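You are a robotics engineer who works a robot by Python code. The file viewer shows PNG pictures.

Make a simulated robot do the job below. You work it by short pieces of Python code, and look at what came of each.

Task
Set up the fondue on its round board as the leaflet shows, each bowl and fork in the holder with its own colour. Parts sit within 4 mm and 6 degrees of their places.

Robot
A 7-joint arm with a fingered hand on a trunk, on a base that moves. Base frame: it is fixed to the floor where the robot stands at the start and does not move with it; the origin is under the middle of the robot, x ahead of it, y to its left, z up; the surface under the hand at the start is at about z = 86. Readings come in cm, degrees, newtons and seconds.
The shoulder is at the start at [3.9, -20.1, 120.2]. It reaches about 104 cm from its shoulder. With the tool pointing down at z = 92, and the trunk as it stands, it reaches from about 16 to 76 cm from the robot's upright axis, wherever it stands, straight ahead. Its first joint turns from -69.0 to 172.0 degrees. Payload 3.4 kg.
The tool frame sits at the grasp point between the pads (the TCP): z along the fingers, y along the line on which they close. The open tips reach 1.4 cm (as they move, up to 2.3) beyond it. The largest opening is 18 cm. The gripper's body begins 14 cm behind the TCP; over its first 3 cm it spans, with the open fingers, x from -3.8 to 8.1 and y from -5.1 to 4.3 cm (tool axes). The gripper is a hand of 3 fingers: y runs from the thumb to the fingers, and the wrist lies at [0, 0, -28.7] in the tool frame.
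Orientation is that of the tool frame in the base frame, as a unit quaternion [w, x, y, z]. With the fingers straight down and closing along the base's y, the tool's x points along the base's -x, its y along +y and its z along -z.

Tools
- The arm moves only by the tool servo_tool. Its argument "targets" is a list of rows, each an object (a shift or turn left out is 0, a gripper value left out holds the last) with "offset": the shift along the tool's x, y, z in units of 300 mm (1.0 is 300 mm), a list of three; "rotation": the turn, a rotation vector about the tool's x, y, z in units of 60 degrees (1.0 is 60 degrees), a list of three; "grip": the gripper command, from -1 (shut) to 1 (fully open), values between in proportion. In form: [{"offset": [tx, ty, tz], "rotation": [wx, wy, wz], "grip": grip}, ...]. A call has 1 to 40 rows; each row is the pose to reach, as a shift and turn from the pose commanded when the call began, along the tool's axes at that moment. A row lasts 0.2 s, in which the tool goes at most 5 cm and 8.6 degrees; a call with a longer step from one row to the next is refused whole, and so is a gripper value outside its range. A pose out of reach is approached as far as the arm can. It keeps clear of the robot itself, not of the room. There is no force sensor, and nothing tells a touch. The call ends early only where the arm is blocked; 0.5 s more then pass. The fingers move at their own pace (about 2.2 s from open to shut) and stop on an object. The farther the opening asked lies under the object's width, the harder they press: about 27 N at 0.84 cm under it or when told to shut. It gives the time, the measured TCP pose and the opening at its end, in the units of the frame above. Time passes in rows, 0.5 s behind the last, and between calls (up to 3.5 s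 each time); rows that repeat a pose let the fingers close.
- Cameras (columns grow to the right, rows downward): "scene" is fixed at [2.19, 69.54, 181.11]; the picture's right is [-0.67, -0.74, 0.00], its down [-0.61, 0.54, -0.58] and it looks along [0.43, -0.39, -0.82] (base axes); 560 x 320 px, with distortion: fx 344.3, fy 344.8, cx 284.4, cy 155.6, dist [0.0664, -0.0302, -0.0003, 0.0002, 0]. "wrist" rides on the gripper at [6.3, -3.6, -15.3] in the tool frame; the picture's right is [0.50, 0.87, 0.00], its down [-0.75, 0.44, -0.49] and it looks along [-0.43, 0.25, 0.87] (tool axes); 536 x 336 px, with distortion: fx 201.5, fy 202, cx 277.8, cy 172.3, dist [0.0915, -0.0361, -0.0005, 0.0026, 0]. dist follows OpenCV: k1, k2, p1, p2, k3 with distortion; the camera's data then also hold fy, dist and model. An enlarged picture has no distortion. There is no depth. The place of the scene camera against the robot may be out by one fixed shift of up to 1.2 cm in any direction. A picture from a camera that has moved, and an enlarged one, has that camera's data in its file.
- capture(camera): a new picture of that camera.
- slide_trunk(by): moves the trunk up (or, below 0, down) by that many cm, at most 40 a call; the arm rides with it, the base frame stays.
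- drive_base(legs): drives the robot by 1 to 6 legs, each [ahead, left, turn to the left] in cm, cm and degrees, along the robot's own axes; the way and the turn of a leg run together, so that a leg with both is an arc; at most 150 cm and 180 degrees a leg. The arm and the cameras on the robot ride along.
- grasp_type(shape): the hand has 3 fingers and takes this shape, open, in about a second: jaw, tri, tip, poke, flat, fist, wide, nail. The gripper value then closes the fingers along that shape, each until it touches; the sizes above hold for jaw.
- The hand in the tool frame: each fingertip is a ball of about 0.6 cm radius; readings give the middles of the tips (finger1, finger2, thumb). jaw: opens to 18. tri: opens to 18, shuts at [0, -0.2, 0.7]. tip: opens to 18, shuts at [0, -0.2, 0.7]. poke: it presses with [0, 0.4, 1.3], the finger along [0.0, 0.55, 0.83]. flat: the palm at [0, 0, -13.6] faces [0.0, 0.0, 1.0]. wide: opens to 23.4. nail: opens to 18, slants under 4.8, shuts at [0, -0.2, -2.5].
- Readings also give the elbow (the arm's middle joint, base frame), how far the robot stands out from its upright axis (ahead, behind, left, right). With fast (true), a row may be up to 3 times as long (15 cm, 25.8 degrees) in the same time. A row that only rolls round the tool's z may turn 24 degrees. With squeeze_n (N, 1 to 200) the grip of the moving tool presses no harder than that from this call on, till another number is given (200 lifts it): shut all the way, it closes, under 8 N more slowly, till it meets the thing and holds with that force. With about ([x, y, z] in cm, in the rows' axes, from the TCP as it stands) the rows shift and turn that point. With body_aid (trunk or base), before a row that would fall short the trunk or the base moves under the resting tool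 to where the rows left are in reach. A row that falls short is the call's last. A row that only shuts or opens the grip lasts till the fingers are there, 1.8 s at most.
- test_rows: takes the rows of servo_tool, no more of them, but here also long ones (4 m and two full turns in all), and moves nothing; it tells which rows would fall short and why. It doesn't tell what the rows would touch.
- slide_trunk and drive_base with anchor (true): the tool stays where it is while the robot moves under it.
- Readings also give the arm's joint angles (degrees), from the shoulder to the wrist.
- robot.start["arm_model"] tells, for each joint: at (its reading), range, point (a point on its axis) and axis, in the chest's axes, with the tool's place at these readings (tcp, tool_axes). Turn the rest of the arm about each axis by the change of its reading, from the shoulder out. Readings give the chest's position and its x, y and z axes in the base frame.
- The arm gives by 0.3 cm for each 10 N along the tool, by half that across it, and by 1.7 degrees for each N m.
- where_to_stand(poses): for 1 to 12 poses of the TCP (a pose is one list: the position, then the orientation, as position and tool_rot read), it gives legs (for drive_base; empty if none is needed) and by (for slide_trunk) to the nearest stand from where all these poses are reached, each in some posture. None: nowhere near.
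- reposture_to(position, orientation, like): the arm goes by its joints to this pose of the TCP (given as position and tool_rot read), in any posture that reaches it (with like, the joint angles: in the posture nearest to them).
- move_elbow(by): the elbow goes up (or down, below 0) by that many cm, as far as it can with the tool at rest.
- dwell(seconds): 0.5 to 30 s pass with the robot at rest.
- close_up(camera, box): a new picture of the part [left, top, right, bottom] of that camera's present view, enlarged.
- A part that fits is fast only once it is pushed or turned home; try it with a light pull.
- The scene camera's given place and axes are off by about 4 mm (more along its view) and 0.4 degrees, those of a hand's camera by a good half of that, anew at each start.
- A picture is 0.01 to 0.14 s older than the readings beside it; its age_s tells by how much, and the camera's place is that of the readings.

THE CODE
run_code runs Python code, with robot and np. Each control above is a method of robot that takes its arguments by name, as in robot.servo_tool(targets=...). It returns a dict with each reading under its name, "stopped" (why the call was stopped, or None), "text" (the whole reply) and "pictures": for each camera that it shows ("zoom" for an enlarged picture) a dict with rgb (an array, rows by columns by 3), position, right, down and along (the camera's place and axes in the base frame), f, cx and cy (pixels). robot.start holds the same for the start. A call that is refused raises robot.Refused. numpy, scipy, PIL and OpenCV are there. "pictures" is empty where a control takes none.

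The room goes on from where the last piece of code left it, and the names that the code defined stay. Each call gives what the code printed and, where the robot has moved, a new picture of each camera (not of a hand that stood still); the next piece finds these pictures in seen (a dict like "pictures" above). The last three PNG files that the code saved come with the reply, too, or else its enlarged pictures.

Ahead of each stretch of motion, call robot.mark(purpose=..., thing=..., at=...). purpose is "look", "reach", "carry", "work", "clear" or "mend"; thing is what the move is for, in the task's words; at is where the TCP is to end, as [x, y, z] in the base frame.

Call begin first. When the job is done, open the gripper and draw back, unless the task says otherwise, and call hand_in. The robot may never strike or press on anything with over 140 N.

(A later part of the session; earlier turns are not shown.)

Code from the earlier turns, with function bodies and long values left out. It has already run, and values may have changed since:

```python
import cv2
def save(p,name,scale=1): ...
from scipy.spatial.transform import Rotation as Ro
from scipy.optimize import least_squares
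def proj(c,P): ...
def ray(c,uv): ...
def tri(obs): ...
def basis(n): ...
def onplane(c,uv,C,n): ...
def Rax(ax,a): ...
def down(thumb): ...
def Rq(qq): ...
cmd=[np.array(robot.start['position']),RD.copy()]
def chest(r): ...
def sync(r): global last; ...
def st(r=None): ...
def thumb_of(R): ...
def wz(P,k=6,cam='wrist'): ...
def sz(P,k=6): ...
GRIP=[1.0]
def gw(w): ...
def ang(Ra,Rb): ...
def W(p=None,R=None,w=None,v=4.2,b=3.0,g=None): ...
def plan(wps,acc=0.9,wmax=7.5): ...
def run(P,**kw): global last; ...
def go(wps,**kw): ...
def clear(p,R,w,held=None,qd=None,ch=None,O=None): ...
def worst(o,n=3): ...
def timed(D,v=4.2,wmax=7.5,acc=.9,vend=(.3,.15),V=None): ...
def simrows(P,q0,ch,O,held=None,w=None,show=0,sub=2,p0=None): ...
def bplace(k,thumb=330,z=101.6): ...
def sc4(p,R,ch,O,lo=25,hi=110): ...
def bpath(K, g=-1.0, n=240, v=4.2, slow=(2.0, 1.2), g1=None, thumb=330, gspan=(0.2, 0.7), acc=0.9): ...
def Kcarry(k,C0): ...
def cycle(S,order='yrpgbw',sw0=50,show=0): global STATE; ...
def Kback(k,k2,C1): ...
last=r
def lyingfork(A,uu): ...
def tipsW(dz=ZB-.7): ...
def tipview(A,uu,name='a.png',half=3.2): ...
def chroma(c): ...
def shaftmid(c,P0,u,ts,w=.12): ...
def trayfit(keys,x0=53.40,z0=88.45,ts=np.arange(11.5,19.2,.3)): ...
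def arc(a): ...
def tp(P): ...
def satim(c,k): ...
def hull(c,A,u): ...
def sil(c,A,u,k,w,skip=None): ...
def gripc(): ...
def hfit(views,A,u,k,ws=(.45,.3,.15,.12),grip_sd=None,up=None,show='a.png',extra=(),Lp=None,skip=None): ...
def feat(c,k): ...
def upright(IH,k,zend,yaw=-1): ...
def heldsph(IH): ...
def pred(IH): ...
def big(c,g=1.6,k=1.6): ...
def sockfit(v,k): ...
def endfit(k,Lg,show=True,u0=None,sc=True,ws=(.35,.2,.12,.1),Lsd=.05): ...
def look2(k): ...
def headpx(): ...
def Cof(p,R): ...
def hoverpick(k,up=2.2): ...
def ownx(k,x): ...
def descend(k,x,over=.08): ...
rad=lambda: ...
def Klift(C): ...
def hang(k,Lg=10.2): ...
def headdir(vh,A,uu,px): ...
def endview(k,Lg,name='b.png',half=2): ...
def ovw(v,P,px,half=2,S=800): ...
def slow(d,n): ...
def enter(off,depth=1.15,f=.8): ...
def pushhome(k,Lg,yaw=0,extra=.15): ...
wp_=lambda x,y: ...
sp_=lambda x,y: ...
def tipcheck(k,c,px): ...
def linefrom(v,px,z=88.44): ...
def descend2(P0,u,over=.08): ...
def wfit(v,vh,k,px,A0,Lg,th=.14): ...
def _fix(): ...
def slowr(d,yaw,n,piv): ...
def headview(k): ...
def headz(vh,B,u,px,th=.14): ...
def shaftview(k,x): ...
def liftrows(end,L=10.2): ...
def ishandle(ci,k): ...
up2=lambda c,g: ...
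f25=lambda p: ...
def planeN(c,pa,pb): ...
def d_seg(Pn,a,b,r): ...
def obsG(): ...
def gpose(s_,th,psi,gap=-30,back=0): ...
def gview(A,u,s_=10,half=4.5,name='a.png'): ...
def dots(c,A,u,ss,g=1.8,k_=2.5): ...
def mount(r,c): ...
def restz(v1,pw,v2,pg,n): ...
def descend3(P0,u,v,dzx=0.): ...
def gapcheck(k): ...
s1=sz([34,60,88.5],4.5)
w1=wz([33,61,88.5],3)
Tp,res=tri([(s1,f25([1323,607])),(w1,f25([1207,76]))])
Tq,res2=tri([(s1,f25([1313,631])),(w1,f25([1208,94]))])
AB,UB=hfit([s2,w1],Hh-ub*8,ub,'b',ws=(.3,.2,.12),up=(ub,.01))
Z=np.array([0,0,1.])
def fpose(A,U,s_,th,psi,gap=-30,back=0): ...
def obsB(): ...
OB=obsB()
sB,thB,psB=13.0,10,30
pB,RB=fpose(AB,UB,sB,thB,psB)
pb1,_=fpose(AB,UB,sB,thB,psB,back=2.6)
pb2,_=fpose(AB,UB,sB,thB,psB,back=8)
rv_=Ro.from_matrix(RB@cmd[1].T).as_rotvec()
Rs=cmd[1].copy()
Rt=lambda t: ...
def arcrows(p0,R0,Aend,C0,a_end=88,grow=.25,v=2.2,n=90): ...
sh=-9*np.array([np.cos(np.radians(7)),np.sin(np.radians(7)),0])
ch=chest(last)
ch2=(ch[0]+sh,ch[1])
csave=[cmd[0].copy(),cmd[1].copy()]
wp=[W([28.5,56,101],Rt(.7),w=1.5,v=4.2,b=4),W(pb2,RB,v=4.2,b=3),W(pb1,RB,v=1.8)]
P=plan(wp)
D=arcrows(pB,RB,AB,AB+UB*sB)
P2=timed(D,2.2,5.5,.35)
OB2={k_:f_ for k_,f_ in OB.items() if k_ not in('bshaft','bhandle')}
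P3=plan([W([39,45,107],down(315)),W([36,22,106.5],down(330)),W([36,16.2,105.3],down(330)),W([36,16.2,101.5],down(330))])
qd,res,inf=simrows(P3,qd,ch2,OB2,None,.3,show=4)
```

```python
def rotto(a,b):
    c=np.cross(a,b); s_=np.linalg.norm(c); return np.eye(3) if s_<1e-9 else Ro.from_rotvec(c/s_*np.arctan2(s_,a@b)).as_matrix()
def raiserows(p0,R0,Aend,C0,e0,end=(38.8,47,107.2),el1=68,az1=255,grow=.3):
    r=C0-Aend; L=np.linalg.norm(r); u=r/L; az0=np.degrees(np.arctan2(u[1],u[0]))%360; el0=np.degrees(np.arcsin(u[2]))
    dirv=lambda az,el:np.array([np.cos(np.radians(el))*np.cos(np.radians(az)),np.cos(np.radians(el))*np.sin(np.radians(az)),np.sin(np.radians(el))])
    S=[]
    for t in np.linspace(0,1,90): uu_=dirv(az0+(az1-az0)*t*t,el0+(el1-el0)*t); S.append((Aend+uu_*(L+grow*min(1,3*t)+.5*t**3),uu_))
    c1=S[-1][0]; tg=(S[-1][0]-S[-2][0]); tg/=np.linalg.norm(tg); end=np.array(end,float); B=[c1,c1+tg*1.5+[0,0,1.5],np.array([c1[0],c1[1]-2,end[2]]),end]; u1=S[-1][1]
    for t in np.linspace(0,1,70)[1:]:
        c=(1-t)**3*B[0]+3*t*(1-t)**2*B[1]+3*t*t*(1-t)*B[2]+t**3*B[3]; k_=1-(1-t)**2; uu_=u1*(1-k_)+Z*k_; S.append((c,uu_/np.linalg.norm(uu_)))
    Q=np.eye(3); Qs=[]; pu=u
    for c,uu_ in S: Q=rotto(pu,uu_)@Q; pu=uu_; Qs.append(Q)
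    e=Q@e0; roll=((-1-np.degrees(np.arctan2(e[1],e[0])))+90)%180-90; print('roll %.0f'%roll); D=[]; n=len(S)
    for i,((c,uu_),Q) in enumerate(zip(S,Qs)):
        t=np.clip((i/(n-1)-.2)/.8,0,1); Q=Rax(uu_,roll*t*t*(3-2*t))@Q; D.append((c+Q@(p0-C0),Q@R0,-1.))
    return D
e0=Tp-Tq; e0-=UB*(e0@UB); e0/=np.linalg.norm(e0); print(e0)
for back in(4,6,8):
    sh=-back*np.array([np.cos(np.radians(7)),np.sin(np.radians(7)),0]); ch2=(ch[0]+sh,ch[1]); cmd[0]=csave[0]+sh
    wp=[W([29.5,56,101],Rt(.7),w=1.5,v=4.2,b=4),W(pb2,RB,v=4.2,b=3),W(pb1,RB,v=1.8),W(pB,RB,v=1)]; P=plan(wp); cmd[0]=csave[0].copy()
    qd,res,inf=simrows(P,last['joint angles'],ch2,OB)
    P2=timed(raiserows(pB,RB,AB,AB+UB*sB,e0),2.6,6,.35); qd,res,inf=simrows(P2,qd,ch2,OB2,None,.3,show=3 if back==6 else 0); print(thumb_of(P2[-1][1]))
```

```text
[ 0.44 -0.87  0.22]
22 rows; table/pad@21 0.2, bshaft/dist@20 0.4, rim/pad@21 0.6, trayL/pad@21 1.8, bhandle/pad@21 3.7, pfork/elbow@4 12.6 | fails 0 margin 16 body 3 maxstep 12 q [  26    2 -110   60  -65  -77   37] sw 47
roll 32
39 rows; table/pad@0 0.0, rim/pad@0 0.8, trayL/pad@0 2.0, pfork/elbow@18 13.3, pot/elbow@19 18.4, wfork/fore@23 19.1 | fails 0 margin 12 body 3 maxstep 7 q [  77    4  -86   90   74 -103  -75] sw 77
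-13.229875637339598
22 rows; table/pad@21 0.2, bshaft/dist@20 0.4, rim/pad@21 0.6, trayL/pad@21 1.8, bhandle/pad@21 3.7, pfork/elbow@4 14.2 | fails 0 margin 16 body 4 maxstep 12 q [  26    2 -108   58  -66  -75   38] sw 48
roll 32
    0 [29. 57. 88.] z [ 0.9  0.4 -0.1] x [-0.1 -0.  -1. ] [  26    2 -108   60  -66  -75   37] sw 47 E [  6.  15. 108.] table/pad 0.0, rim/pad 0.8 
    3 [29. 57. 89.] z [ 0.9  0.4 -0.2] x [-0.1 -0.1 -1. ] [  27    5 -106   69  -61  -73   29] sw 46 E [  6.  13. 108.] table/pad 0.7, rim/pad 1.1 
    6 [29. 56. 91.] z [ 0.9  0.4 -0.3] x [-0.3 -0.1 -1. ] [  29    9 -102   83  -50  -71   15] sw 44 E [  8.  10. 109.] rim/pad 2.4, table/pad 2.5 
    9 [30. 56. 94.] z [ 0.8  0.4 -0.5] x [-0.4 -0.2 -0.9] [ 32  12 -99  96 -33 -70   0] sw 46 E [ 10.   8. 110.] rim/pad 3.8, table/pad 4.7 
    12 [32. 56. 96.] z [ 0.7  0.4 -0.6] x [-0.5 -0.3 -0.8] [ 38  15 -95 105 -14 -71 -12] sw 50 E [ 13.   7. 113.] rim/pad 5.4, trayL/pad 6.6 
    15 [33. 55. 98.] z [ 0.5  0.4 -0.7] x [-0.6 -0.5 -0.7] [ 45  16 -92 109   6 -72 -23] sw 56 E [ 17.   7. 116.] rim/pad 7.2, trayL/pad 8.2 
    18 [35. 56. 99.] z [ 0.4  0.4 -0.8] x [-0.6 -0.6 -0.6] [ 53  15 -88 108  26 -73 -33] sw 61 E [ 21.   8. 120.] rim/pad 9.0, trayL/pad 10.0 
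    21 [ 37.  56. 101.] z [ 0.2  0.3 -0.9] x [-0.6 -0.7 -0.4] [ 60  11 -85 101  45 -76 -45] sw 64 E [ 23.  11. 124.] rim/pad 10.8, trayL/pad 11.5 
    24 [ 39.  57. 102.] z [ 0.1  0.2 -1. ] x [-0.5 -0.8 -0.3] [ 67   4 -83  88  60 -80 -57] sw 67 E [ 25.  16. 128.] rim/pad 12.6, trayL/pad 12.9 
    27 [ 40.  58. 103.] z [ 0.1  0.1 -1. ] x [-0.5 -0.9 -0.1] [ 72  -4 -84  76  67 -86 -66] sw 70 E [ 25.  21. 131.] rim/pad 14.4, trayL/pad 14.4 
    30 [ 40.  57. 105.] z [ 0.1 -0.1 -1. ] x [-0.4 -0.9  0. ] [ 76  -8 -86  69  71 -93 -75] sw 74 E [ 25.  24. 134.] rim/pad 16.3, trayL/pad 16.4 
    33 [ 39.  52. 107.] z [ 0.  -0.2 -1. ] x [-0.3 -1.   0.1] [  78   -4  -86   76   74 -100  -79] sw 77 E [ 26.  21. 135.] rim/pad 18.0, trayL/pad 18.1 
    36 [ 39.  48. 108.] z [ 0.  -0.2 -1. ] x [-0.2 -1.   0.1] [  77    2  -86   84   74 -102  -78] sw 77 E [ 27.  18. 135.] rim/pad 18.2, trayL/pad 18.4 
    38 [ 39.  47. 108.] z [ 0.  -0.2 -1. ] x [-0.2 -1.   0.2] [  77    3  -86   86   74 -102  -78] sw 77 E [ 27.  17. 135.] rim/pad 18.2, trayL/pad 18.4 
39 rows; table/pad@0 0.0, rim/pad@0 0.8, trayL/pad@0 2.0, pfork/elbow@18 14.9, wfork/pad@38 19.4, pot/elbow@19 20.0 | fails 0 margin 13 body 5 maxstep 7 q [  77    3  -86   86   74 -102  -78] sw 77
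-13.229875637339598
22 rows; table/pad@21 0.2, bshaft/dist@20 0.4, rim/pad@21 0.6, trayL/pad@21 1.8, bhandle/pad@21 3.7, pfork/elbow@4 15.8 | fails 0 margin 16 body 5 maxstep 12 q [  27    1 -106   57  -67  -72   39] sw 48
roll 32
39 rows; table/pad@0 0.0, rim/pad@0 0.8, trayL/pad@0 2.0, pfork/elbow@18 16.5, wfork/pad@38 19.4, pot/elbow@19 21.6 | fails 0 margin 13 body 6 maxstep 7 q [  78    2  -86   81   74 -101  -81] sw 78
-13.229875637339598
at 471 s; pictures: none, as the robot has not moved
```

```python
thB=6; back=7
sh=-back*np.array([np.cos(np.radians(7)),np.sin(np.radians(7)),0]); ch2=(ch[0]+sh,ch[1])
for gap in(90,210):
    pB,RB=fpose(AB,UB,sB,thB,psB,gap=gap); pb1,_=fpose(AB,UB,sB,thB,psB,back=2.6); pb2,_=fpose(AB,UB,sB,thB,psB,back=8)
    print('gap',gap,'camera at',pB+RB@[6.3,-3.65,-15.3],'turn',ang(RB,csave[1]))
    Rs=csave[1]; rv_=Ro.from_matrix(RB@Rs.T).as_rotvec(); cmd[0]=csave[0]+sh
    wp=[W([29.5,56,101],Rt(.7),w=1.5,v=4.2,b=4),W(pb2,RB,v=4.2,b=3),W(pb1,RB,v=1.8),W(pB,RB,v=1)]; P=plan(wp); cmd[0]=csave[0].copy()
    qd,res,inf=simrows(P,last['joint angles'],ch2,OB,show=4)
    P2=timed(raiserows(pB,RB,AB,AB+UB*sB,e0),2.6,6,.35); qd,res,inf=simrows(P2,qd,ch2,OB2,None,.3,show=0); print(thumb_of(P2[-1][1]))
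```

```text
gap 90 camera at [16.83 46.89 94.21] turn 118.49876600673905
    0 [ 32.  43. 104.] z [ 0.  0. -1.] x [-0.5 -0.9 -0. ] [  63   17  -77  109   66 -100  -57] sw 65 E [ 23.   7. 127.] rim/pad 14.4, trayL/pad 15.4 
    4 [ 31.  46. 103.] z [ 0.3 -0.  -1. ] x [-0.3 -0.9 -0.1] [  65   12  -89  112   50 -101  -57] sw 69 E [ 24.  11. 127.] rim/pad 13.5, trayL/pad 14.7 
    8 [ 30.  51. 102.] z [ 0.7 -0.  -0.8] x [-0. -1. -0.] [  68    2 -109  111   28 -103  -57] sw 78 E [ 24.  17. 128.] rim/pad 12.2, bshaft/pad 12.7 
    12 [ 30.  55. 101.] z [ 0.9  0.1 -0.5] x [ 0.2 -1.   0.1] [  69   -8 -128  104   11 -105  -58] sw 89 E [ 22.  23. 128.] bshaft/pad 10.5, rim/pad 10.9 
    16 [28. 58. 98.] z [ 0.9  0.3 -0.2] x [ 0.3 -0.9  0.3] [  66  -16 -145   93    0 -105  -58] sw 100 E [ 19.  27. 126.] bshaft/pad 7.8, rim/pad 8.4 
    20 [27. 59. 94.] z [0.9 0.4 0. ] x [ 0.4 -0.8  0.5] [  50  -11 -147   70  -28  -98  -70] sw 90 E [ 14.  23. 117.] bshaft/pad 4.3, table/pad 4.8 
    24 [29. 57. 88.] z [0.9 0.4 0. ] x [ 0.4 -0.8  0.5] [  45   -9 -147   59  -33  -92  -66] sw 90 E [ 12.  22. 114.] table/pad 0.3, bshaft/dist 0.4 
    25 [29. 57. 88.] z [0.9 0.4 0. ] x [ 0.4 -0.8  0.5] [  44   -9 -147   58  -33  -92  -65] sw 89 E [ 12.  22. 114.] table/pad 0.1, bshaft/dist 0.5 
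26 rows; table/pad@25 0.1, bshaft/dist@24 0.4, rim/pad@25 0.5, trayL/pad@25 1.7, bhandle/pad@25 3.9, pfork/elbow@0 16.0 | fails 0 margin 0 body 7 maxstep 11 q [  44   -9 -147   58  -33  -92  -65] sw 89
roll 32
39 rows; table/pad@0 -0.0, rim/pad@0 0.8, trayL/pad@0 2.0, pfork/elbow@10 18.8, wfork/mid@38 19.1, pot/elbow@8 21.4 | fails 14 margin 0 body 8 maxstep 27 q [ 111   32 -121  107   92  -80 -172] sw 117
106.39177623785586
gap 210 camera at [12.2  56.79 87.92] turn 159.99923028970667
    0 [ 32.  43. 104.] z [-0.   0.1 -1. ] x [-0.5 -0.8 -0. ] [ 63  18 -76 109  67 -99 -56] sw 64 E [ 23.   6. 127.] rim/pad 14.4, trayL/pad 15.4 
    4 [ 31.  46. 104.] z [-0.   0.3 -1. ] x [-0.7 -0.7 -0.2] [ 55  23 -70 113  63 -88 -46] sw 59 E [ 20.   3. 123.] rim/pad 13.5, trayL/pad 14.5 
    8 [ 31.  49. 103.] z [ 0.1  0.6 -0.8] x [-0.9 -0.3 -0.3] [ 39  27 -63 119  51 -69 -31] sw 50 E [ 14.  -1. 116.] rim/pad 12.1, trayL/pad 13.2 
    12 [ 30.  52. 102.] z [ 0.3  0.8 -0.5] x [-1.   0.2 -0.2] [ 18  24 -56 120  29 -50 -15] sw 35 E [  3.  -1. 109.] rim/pad 10.8, bshaft/pad 11.8 
    16 [ 30.  56. 101.] z [ 0.5  0.8 -0.3] x [-0.9  0.5 -0. ] [ -3   9 -47 113   8 -32  -6] sw 6 E [-11.   7. 105.] bshaft/pad 9.6, rim/pad 9.8 
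    20 [28. 58. 99.] z [ 0.7  0.7 -0.1] x [-0.7  0.7  0.2] [-19  -9 -38 101  -1 -10  -7] sw 332 E [-22.  18. 107.] bshaft/prox 5.9, rim/pad 8.0 
    24 [27. 60. 95.] z [ 0.9  0.5 -0. ] x [-0.4  0.8  0.5] [-24 -22 -35  86  22  17 -25] sw 307 E [-25.  26. 110.] bshaft/prox 5.7, rim/pad 6.4 
    28 [29. 57. 89.] z [0.9 0.4 0. ] x [-0.4  0.8  0.5] [-16 -19 -35  74  27  28 -19] sw 314 E [-21.  24. 108.] bshaft/pad 0.7, table/pad 0.9 
    30 [29. 57. 88.] z [0.9 0.4 0. ] x [-0.4  0.8  0.5] [-14 -18 -36  71  28  30 -18] sw 316 E [-19.  23. 107.] table/pad 0.1, bshaft/dist 0.5 
31 rows; table/pad@30 0.1, bshaft/dist@29 0.4, rim/pad@30 0.5, trayL/pad@30 1.7, bhandle/pad@30 3.9, pfork/elbow@3 15.1 | fails 0 margin 1 body -13 maxstep 15 q [-14 -18 -36  71  28  30 -18] sw 316
roll 32
39 rows; table/pad@0 -0.0, rim/pad@0 0.8, trayL/pad@0 2.0, wfork/mid@38 19.1, wS/pad@38 24.4, handles/pad@38 24.9 | fails 28 margin 0 body -13 maxstep 67 q [  44  -23  -27   68  164  115 -172] sw 14
-133.74432057658103
at 471 s; pictures: none, as the robot has not moved
```

```python
def raiserows(p0,R0,Aend,C0,roll,end=(38.8,47,107.2),el1=68,az1=255,grow=.3,t0=.25):
    r=C0-Aend; L=np.linalg.norm(r); u=r/L; az0=np.degrees(np.arctan2(u[1],u[0]))%360; el0=np.degrees(np.arcsin(u[2]))
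    dirv=lambda az,el:np.array([np.cos(np.radians(el))*np.cos(np.radians(az)),np.cos(np.radians(el))*np.sin(np.radians(az)),np.sin(np.radians(el))])
    S=[]
    for t in np.linspace(0,1,90): uu_=dirv(az0+(az1-az0)*t*t,el0+(el1-el0)*t); S.append((Aend+uu_*(L+grow*min(1,3*t)+.5*t**3),uu_))
    c1=S[-1][0]; tg=(S[-1][0]-S[-2][0]); tg/=np.linalg.norm(tg); end=np.array(end,float); B=[c1,c1+tg*1.5+[0,0,1.5],np.array([c1[0],c1[1]-2,end[2]]),end]; u1=S[-1][1]
    for t in np.linspace(0,1,70)[1:]:
        c=(1-t)**3*B[0]+3*t*(1-t)**2*B[1]+3*t*t*(1-t)*B[2]+t**3*B[3]; k_=1-(1-t)**2; uu_=u1*(1-k_)+Z*k_; S.append((c,uu_/np.linalg.norm(uu_)))
    Q=np.eye(3); Qs=[]; pu=u
    for c,uu_ in S: Q=rotto(pu,uu_)@Q; pu=uu_; Qs.append(Q)
    D=[]; n=len(S)
    for i,((c,uu_),Q) in enumerate(zip(S,Qs)):
        t=np.clip((i/(n-1)-t0)/(1-t0),0,1); Q=Rax(uu_,roll*t*t*(3-2*t))@Q; D.append((c+Q@(p0-C0),Q@R0,-1.))
    return D
pB,RB=fpose(AB,UB,sB,thB,psB,gap=90); _,RBc=fpose(AB,UB,sB,thB,psB,gap=-30); pb1,_=fpose(AB,UB,sB,thB,psB,back=2.6); pb2,_=fpose(AB,UB,sB,thB,psB,back=8)
rollv=Ro.from_matrix(RBc.T@RB).as_rotvec(); print(np.degrees(rollv))
def approach(p_s,R_s):
    rv_=Ro.from_matrix(RBc@R_s.T).as_rotvec(); B=[p_s,np.array([p_s[0]-1,55,102.5]),pb2+(pb2-pb1)*.7,pb2]; D=[]
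    for t in np.linspace(0,1,100):
        c=(1-t)**3*B[0]+3*t*(1-t)**2*B[1]+3*t*t*(1-t)*B[2]+t**3*B[3]; k_=min(1,t/.97)
        D.append((c,Ro.from_rotvec(rv_*k_).as_matrix()@R_s@Ro.from_rotvec(rollv*k_).as_matrix(),GRIP[0]+(gw(1.5)-GRIP[0])*min(1,t*2)))
    for t in np.linspace(0,1,20)[1:]: D.append((pb2+(pb1-pb2)*t,RB,gw(1.5)))
    return timed(D,4.2,7.5,.8,V=[4.2]*100+[2.0]*19)
P=approach(csave[0]+sh,csave[1]); qd,res,inf=simrows(P,last['joint angles'],ch2,OB,show=3)
qd,res,inf=simrows([(pb1+(pB-pb1)*t,RB,gw(1.5)) for t in np.linspace(0,1,8)],qd,ch2,OB); qB=qd
P2=timed(raiserows(pB,RB,AB,AB+UB*sB,-110),2.6,6.5,.35); qd,res,inf=simrows(P2,qd,ch2,OB2,None,.3,show=3); print(thumb_of(P2[-1][1]))
```

```text
[  -0.   -0. -120.]
    0 [ 32.  43. 104.] z [ 0.   0.1 -1. ] x [-0.5 -0.9 -0.1] [ 63  17 -77 109  66 -99 -57] sw 65 E [ 23.   7. 127.] rim/pad 14.4, trayL/pad 15.4 
    3 [ 31.  46. 104.] z [ 0.1  0.1 -1. ] x [-0.4 -0.9 -0.2] [ 62  18 -80 113  58 -94 -62] sw 65 E [ 23.   6. 126.] rim/pad 13.8, trayL/pad 15.0 
    6 [ 30.  51. 103.] z [ 0.3  0.3 -0.9] x [-0.1 -0.9 -0.3] [ 60  17 -89 117  38 -84 -68] sw 66 E [ 22.   7. 124.] rim/pad 12.3, trayL/pad 13.5 
    9 [ 29.  55. 101.] z [ 0.5  0.4 -0.8] x [ 0.2 -0.9 -0.3] [  58   15 -101  117   14  -79  -71] sw 68 E [ 21.   8. 122.] rim/pad 10.7, bshaft/pad 10.7 
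    12 [28. 58. 99.] z [ 0.7  0.5 -0.6] x [ 0.5 -0.9 -0.2] [  56   11 -113  110   -9  -78  -72] sw 70 E [ 20.  10. 120.] bshaft/pad 8.7, rim/pad 9.3 
    15 [27. 60. 98.] z [ 0.8  0.5 -0.4] x [ 0.5 -0.8  0.1] [  53    4 -124   97  -26  -83  -73] sw 73 E [ 18.  14. 119.] bshaft/pad 7.5, rim/pad 8.3 
    18 [26. 60. 96.] z [ 0.9  0.5 -0.1] x [ 0.5 -0.8  0.4] [  49   -4 -133   81  -36  -91  -76] sw 77 E [ 15.  19. 116.] bshaft/pad 6.6, rim/pad 7.4 
    21 [27. 59. 93.] z [0.9 0.4 0. ] x [ 0.4 -0.8  0.5] [  45   -7 -138   68  -38  -93  -76] sw 80 E [ 13.  21. 115.] bshaft/pad 4.2, table/pad 4.7 
    24 [28. 58. 90.] z [0.9 0.4 0. ] x [ 0.4 -0.8  0.5] [  43   -7 -139   62  -39  -91  -71] sw 81 E [ 12.  20. 114.] bshaft/pad 1.1, table/pad 1.6 
25 rows; bshaft/pad@24 1.1, table/pad@24 1.6, rim/pad@24 2.1, trayL/pad@24 3.5, bhandle/pad@24 4.3, pfork/elbow@7 15.3 | fails 0 margin 8 body 7 maxstep 8 q [  43   -7 -139   62  -39  -91  -71] sw 81
8 rows; table/pad@7 0.1, bshaft/dist@5 0.4, rim/pad@7 0.5, trayL/pad@7 1.7, bhandle/pad@7 3.9, bS/fore@7 23.4 | fails 0 margin 6 body 8 maxstep 1 q [  42   -7 -141   57  -40  -89  -68] sw 83
    0 [29. 57. 88.] z [ 0.9  0.4 -0. ] x [ 0.4 -0.8  0.5] [  42   -6 -140   59  -39  -89  -69] sw 83 E [ 11.  20. 113.] table/pad -0.0, rim/pad 0.8 
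    3 [29. 57. 89.] z [ 0.9  0.4 -0.1] x [ 0.4 -0.8  0.5] [  46   -3 -138   69  -36  -88  -74] sw 82 E [ 14.  18. 115.] table/pad 0.8, rim/pad 1.1 
    6 [29. 56. 92.] z [ 0.9  0.4 -0.3] x [ 0.5 -0.7  0.5] [  53    2 -134   85  -29  -84  -83] sw 83 E [ 18.  16. 118.] rim/pad 2.6, table/pad 2.7 
    9 [30. 56. 94.] z [ 0.8  0.5 -0.5] x [ 0.6 -0.6  0.4] [  61    7 -130   99  -18  -77  -91] sw 87 E [ 22.  13. 123.] rim/pad 4.1, table/pad 5.2 
    12 [32. 55. 97.] z [ 0.6  0.5 -0.6] x [ 0.8 -0.5  0.4] [  70   12 -127  107   -4  -66  -97] sw 92 E [ 24.  10. 128.] rim/pad 6.0, trayL/pad 7.1 
    15 [34. 55. 98.] z [ 0.5  0.5 -0.7] x [ 0.8 -0.5  0.2] [  77   15 -123  109   14  -55 -102] sw 96 E [ 26.   8. 133.] rim/pad 7.9, trayL/pad 8.9 
    18 [ 36.  56. 100.] z [ 0.3  0.5 -0.8] x [ 0.8 -0.6  0. ] [  84   14 -121  107   34  -46 -107] sw 101 E [ 27.   9. 137.] rim/pad 9.5, trayL/pad 10.5 
    21 [ 37.  56. 101.] z [ 0.2  0.4 -0.9] x [ 0.8 -0.6 -0.1] [  89   11 -119  102   58  -41 -114] sw 107 E [ 27.  11. 141.] rim/pad 11.1, trayL/pad 11.5 
    24 [ 38.  57. 102.] z [ 0.1  0.4 -0.9] x [ 0.7 -0.7 -0.2] [  91    7 -116   93   81  -43 -124] sw 110 E [ 27.  14. 143.] trayL/pad 12.3, rim/pad 12.5 
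    27 [ 40.  58. 102.] z [ 0.   0.3 -1. ] x [ 0.5 -0.8 -0.3] [  91    2 -111   82   95  -51 -128] sw 109 E [ 27.  17. 142.] trayL/pad 13.1, rim/pad 13.6 
    30 [ 40.  58. 103.] z [-0.   0.2 -1. ] x [ 0.4 -0.9 -0.2] [  91   -1 -110   76  100  -57 -121] sw 110 E [ 26.  19. 143.] trayL/pad 14.0, rim/pad 14.4 
    33 [ 40.  58. 104.] z [-0.   0.2 -1. ] x [ 0.2 -1.  -0.2] [  92   -3 -110   72  104  -61 -112] sw 111 E [ 26.  21. 143.] trayL/pad 14.9, rim/pad 15.1 
    36 [ 40.  57. 105.] z [-0.1  0.2 -1. ] x [-0.  -1.  -0.2] [  93   -5 -110   69  107  -64 -102] sw 113 E [ 26.  22. 144.] trayL/pad 15.9, rim/pad 15.9 
    39 [ 40.  56. 106.] z [-0.1  0.1 -1. ] x [-0.2 -1.  -0.1] [  95   -5 -111   69  109  -67  -91] sw 115 E [ 26.  22. 145.] rim/pad 16.7, trayL/pad 16.8 
    42 [ 40.  54. 107.] z [-0.1  0.1 -1. ] x [-0.4 -0.9 -0. ] [  97   -3 -112   72  111  -67  -79] sw 118 E [ 26.  21. 147.] rim/pad 17.6, trayL/pad 17.7 
    45 [ 39.  50. 107.] z [-0.1  0.1 -1. ] x [-0.6 -0.8 -0. ] [ 100    1 -114   80  111  -66  -68] sw 120 E [ 26.  17. 149.] rim/pad 18.2, trayL/pad 18.4 
    48 [ 39.  47. 108.] z [-0.1  0.1 -1. ] x [-0.6 -0.8 -0. ] [ 102    6 -116   85  111  -65  -66] sw 120 E [ 26.  15. 150.] wfork/prox 16.4, rim/pad 18.3 
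    49 [ 39.  47. 108.] z [-0.1  0.1 -1. ] x [-0.6 -0.8  0. ] [ 102    6 -116   86  111  -65  -66] sw 120 E [ 27.  14. 150.] wfork/prox 16.0, rim/pad 18.3 
50 rows; table/pad@0 -0.0, rim/pad@0 0.8, trayL/pad@0 2.0, wfork/prox@49 16.0, pfork/elbow@10 17.0, pot/elbow@8 20.8 | fails 0 margin 7 body 8 maxstep 8 q [ 102    6 -116   86  111  -65  -66] sw 120
-35.85305705539415
at 471 s; pictures: none, as the robot has not moved
```

```python
robot.mark(purpose='mend',thing='blue fork',at=[float(a) for a in pB])
r=robot.drive_base(legs=[[-7,0,0]]); sync(r); st(r); print(r['text'][:200])
P=approach(cmd[0].copy(),cmd[1].copy()); qd,res,inf=simrows(P,last['joint angles'],chest(last),OB); print(tp(P))
print(tp(P+[(pB,RB,gw(1.5))]))
w2=wz([33,61,88.5],3); s3=sz([34,60,88.5],4.5); save(np.vstack([dots(c,AB,UB,[(.3,.6),(7.7,.6),(13,.2),(20,.38)],1.6,2)[:, :1072] for c in (w2,s3)]),'a.png')
```

```text
t 472.1 stop None p [ 31.23  43.22 104.38] open 0.0 q [  63   17  -77  108   66 -100  -56] elbow [ 23.   7. 127.] base [-15.91, 30.48, 6.9]
time_s: 472.1
position: [31.23, 43.22, 104.38]
tool_rot: [0.012, -0.494, 0.869, 0.019]
opening: 0.0
shape: jaw
fingertips: [[0.46, 0.23, 0.68], [-0.53, 0.27, 0.67], [-0.02, -0.24, 0.71]]
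joint angles:
25 rows; bshaft/pad@24 1.1, table/pad@24 1.6, rim/pad@24 2.1, trayL/pad@24 3.5, bhandle/pad@24 4.3, pfork/elbow@7 15.3 | fails 0 margin 7 body 7 maxstep 8 q [  43   -7 -140   62  -39  -91  -71] sw 82
every row is in reach
every row is in reach
at 472 s; pictures: scene, wrist, a.png
```

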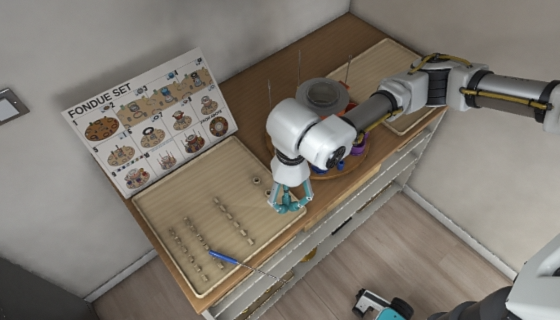

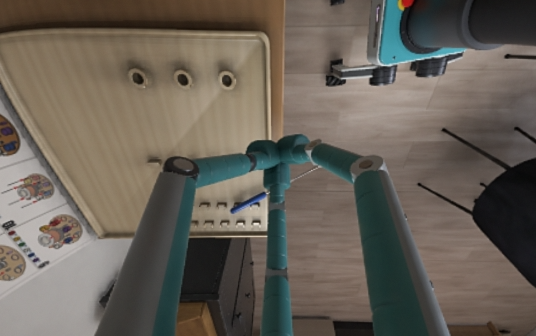

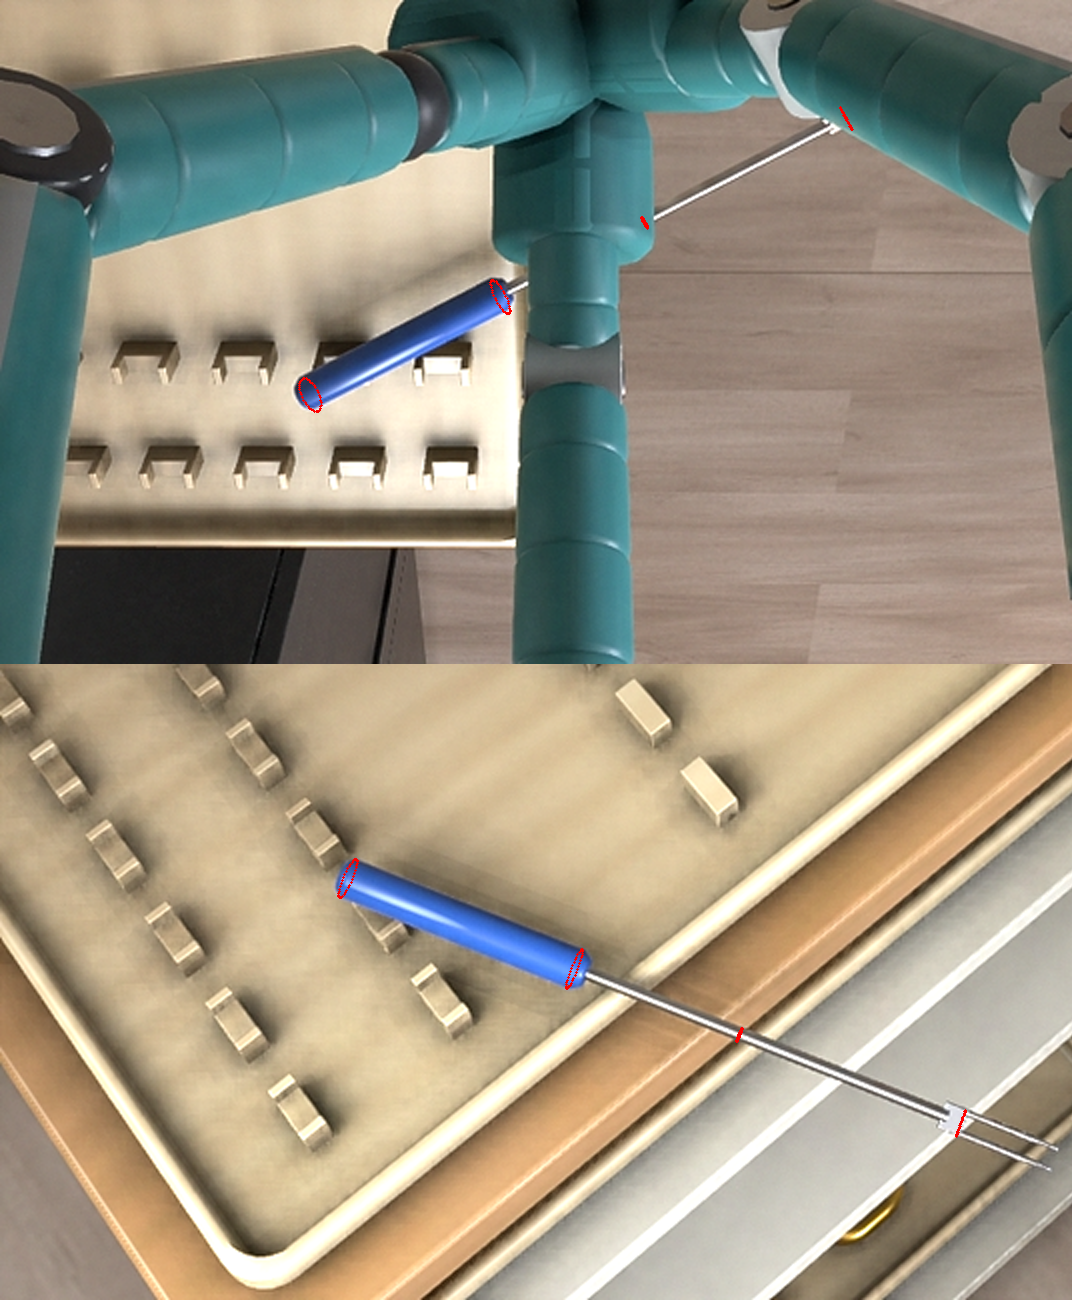

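```python
pb1,_=fpose(AB,UB,sB,thB,psB,back=3.0); P=approach(cmd[0].copy(),cmd[1].copy()); run(P); print(rad())
def bview(A,U,name='a.png'):
    va=wz(A+U*10,4.5); vb=wz(A+U*20.5,3); s=sz(A+U*14,6)
    save(dots(va,A,U,[(.3,.6),(7.7,.6),(8,.2),(sB,.2)],1.7),'a.png'); save(dots(vb,A,U,[(19.3,.2),(20,.38),(22.8,.3)],1.7),'b.png'); save(dots(s,A,U,[(7.7,.6),(sB,.2),(20,.38)],1.5),'c.png'); return va,vb,s
va,vb,s=bview(AB,UB)
```

```text
t 477.3 stop None p [28.42 57.94 90.25] open 1.35 q [  37   -3 -126   60  -52  -84  -77] elbow [  9.  18. 111.] base [-15.9, 30.48, 6.9]
   err [ 0.21  0.01 -0.32] rot err [0.09 0.02 0.21] swivel 67 trunk 0.6
[1.45, 1.37, 1.36]
at 477 s; pictures: scene, wrist, a.png, b.png, c.png
```

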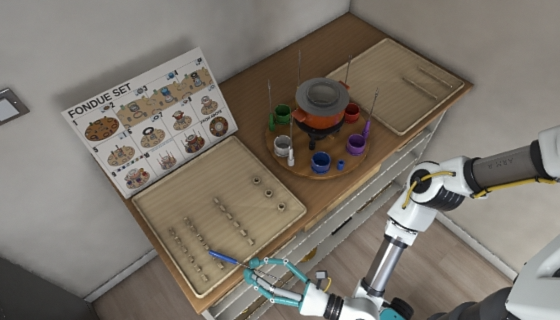

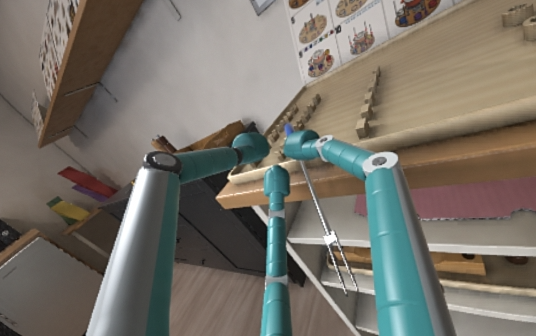

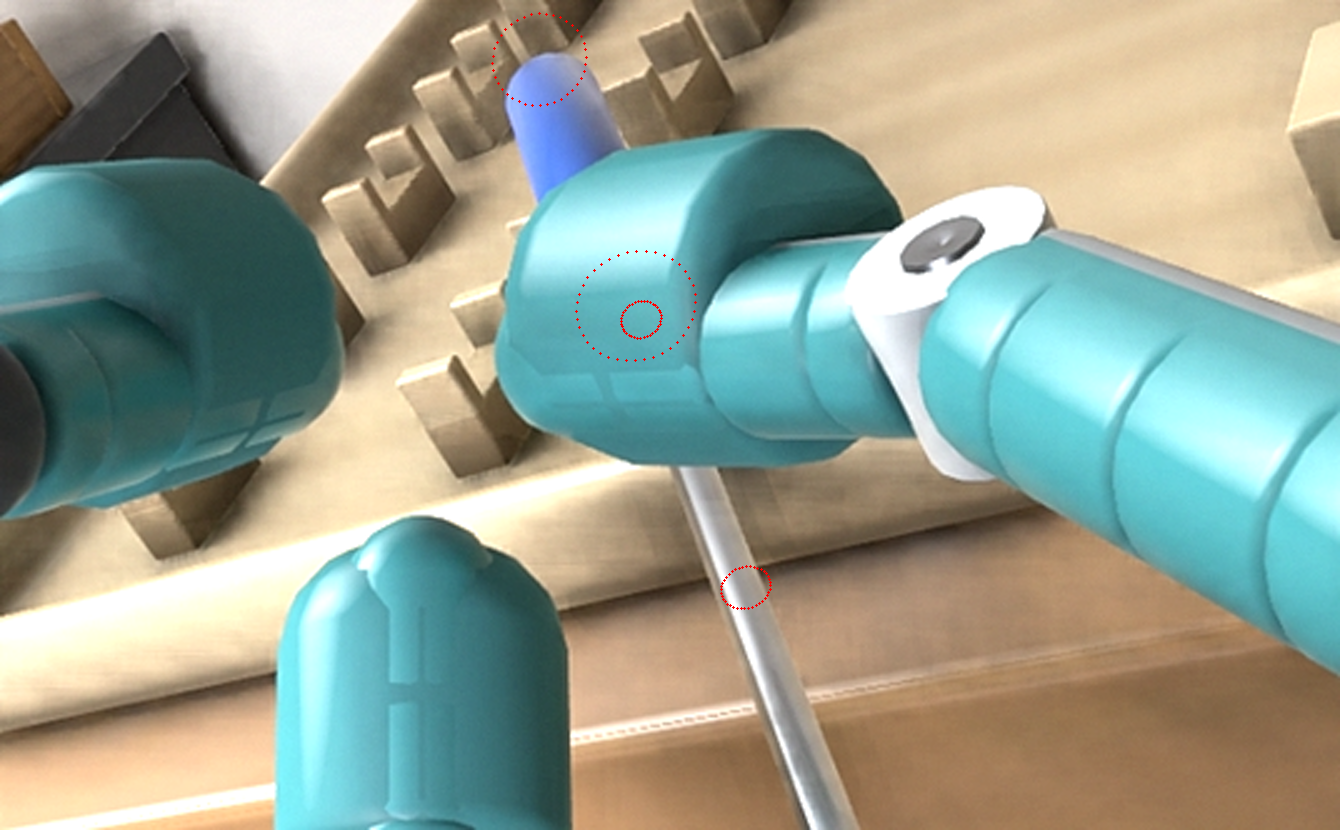

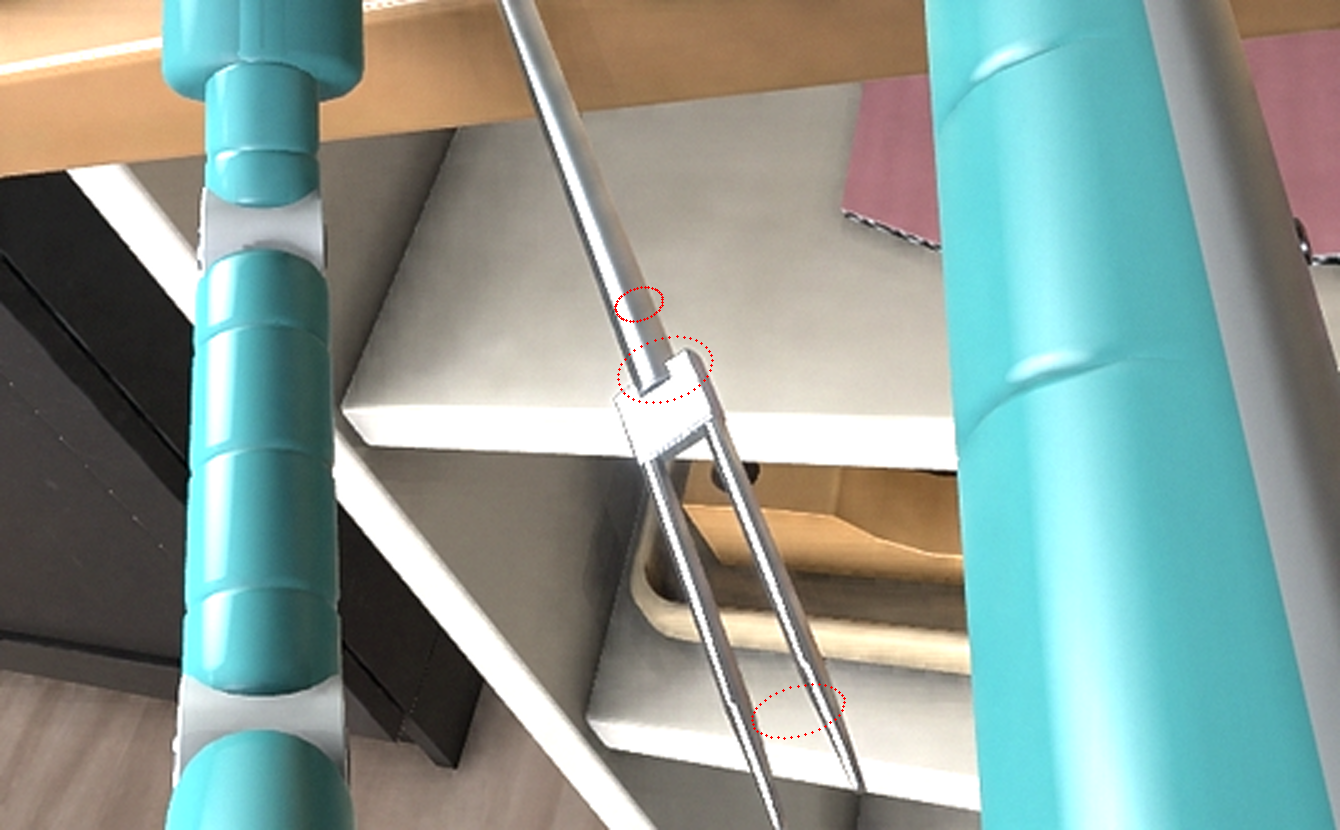

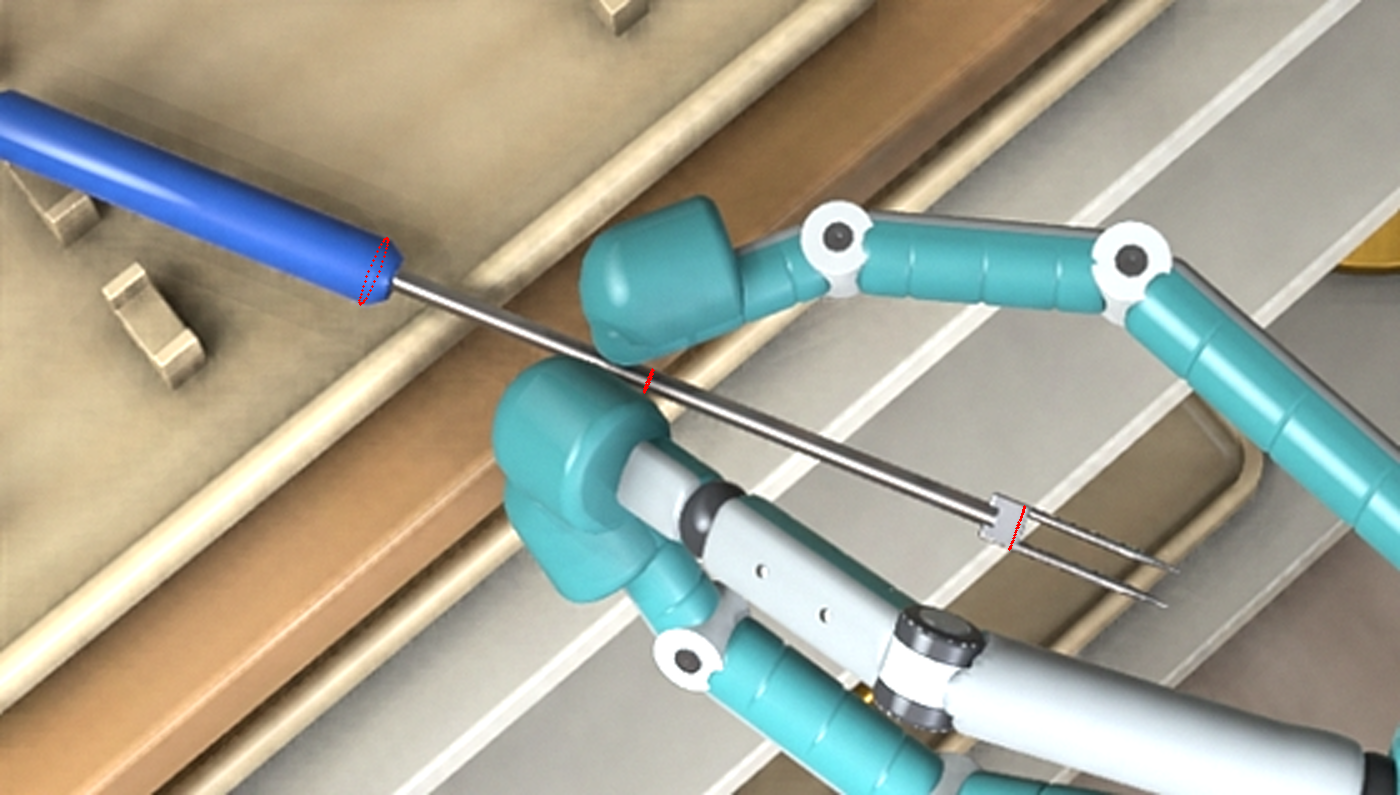

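```python
def forkfit(pts,lines,A,U,rs=.5):
    e1,e2,_=basis(U)
    def un(x):
        u=U+np.radians(x[3])*e1+np.radians(x[4])*e2; u/=np.linalg.norm(u); return A+U*11+x[:3]-u*11,u
    def f(x):
        a,u=un(x); r=[]
        for c,px,s_ in pts: d=ray(c,f25(px)); q=a+u*s_-c['position']; r+=list((q-d*(q@d))/.03)
        for c,px in lines: d=ray(c,f25(px)); n=np.cross(d,u); n/=np.linalg.norm(n); r.append(n@(a-c['position'])/.02)
        return np.r_[r,x[:3]/1.0,x[3:]/rs]
    s=least_squares(f,np.zeros(5)); a,u=un(s.x); print('shift',s.x[:3],'turn',s.x[3:],'max res %.1f'%np.abs(s.fun).max()); return a,u
def camtool(c):
    R=(np.array([[.5,.866,0],[-.754,.436,-.49],[-.425,.245,.871]]).T@c['R0']).T; return R
A1,U1=forkfit([(va,[556,100],.3),(vb,[820,810],22.8),(vb,[683,437],20.0)],[(va,[695,475]),(va,[828,825]),(vb,[520,10]),(vb,[643,340])],AB,UB)
R=Rq(last['tool_rot']); pt=va['p0']-R@np.array([6.3,-3.65,-15.33]); print('TCP by camera',pt,'reading',last['position'],'cmd',cmd[0])
Sp=A1+U1*sB; d=Sp-Cof(pt,R); print('needed shift',d,'in tool',R.T@d,'planned',pB-pb1,'axis in tool',R.T@U1)
T=[pt+R@(np.array(t)+[0,0,0]) for t in last['fingertips']]
im=dots(s,AB,UB,[(sB,.2)],1.5)
for t in T:
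    for sh_,col in((0,(255,255,0)),(AB+UB*sB-Sp,(255,0,0))):
        q=(proj(s,t+sh_)+.5)*2.5-.5; cv2.circle(im,(int(q[0]),int(q[1])),int(.6*s['f']/((t-s['position'])@s['along'])*2.5),col,1)
save(cv2.resize(im[150:650,400:900],None,fx=2,fy=2,interpolation=cv2.INTER_CUBIC),'c.png')
```

```text
shift [-0.43 -0.13 -0.35] turn [-0.23  0.41] max res 0.8
TCP by camera [28.4  58.06 90.5 ] reading [28.42, 57.94, 90.25] cmd [28.21 57.93 90.57]
needed shift [ 0.31 -1.46 -2.86] in tool [-0.16  3.2  -0.36] planned [ 0.93 -1.2  -2.59] axis in tool [-0.    0.09 -1.  ]
at 477 s; pictures: c.png
```

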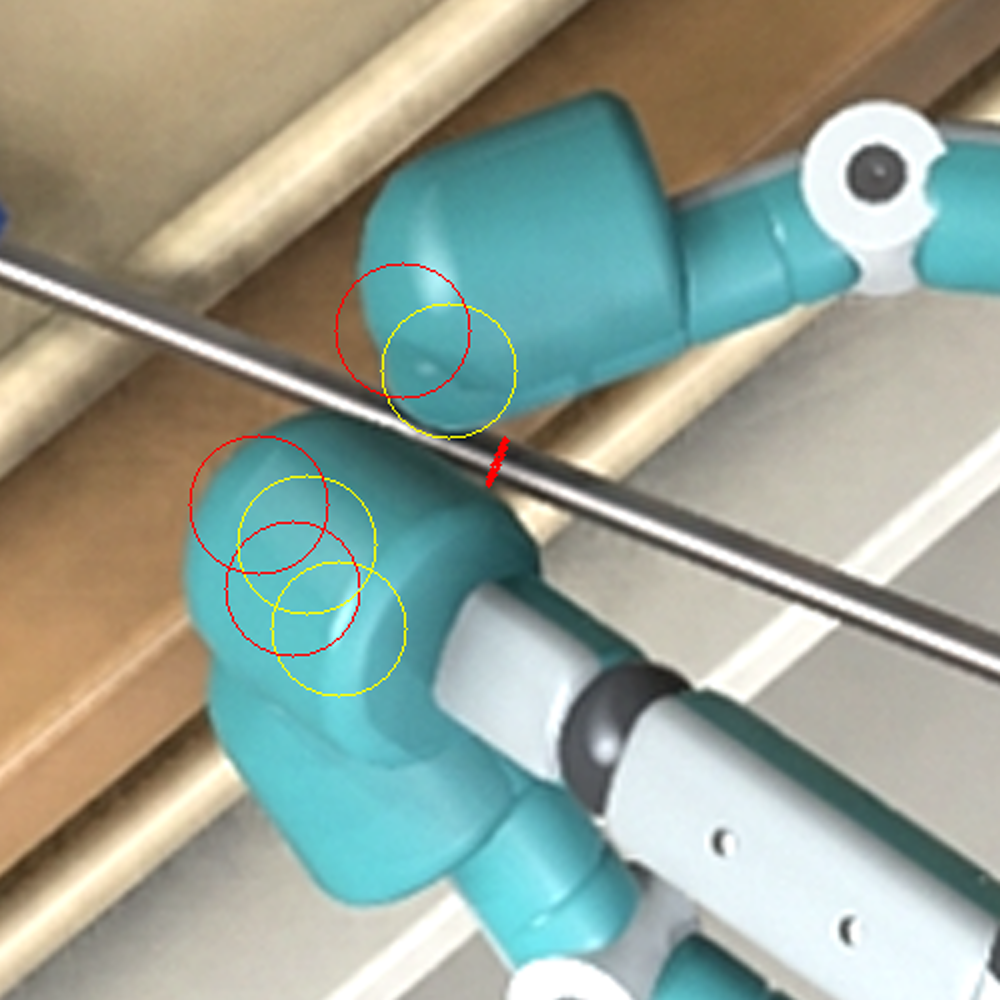

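```python
c0=cmd[0].copy(); d=cmd[1]@np.array([-.07,2.75,-.45])
go([W(c0+cmd[1]@np.array([-.07,1.0,-.42]),v=.9,b=.5),W(c0+d,v=.8)])
va,vb,s=bview(A1,U1)
```

```text
t 478.4 stop None p [28.58 56.54 87.91] open 1.35 q [  34   -2 -124   55  -56  -82  -74] elbow [  7.  17. 110.] base [-15.9, 30.48, 6.9]
   err [ 0.21 -0.02 -0.24] rot err [0.07 0.1  0.07] swivel 65 trunk 0.6
at 478 s; pictures: scene, wrist, a.png, b.png, c.png
```

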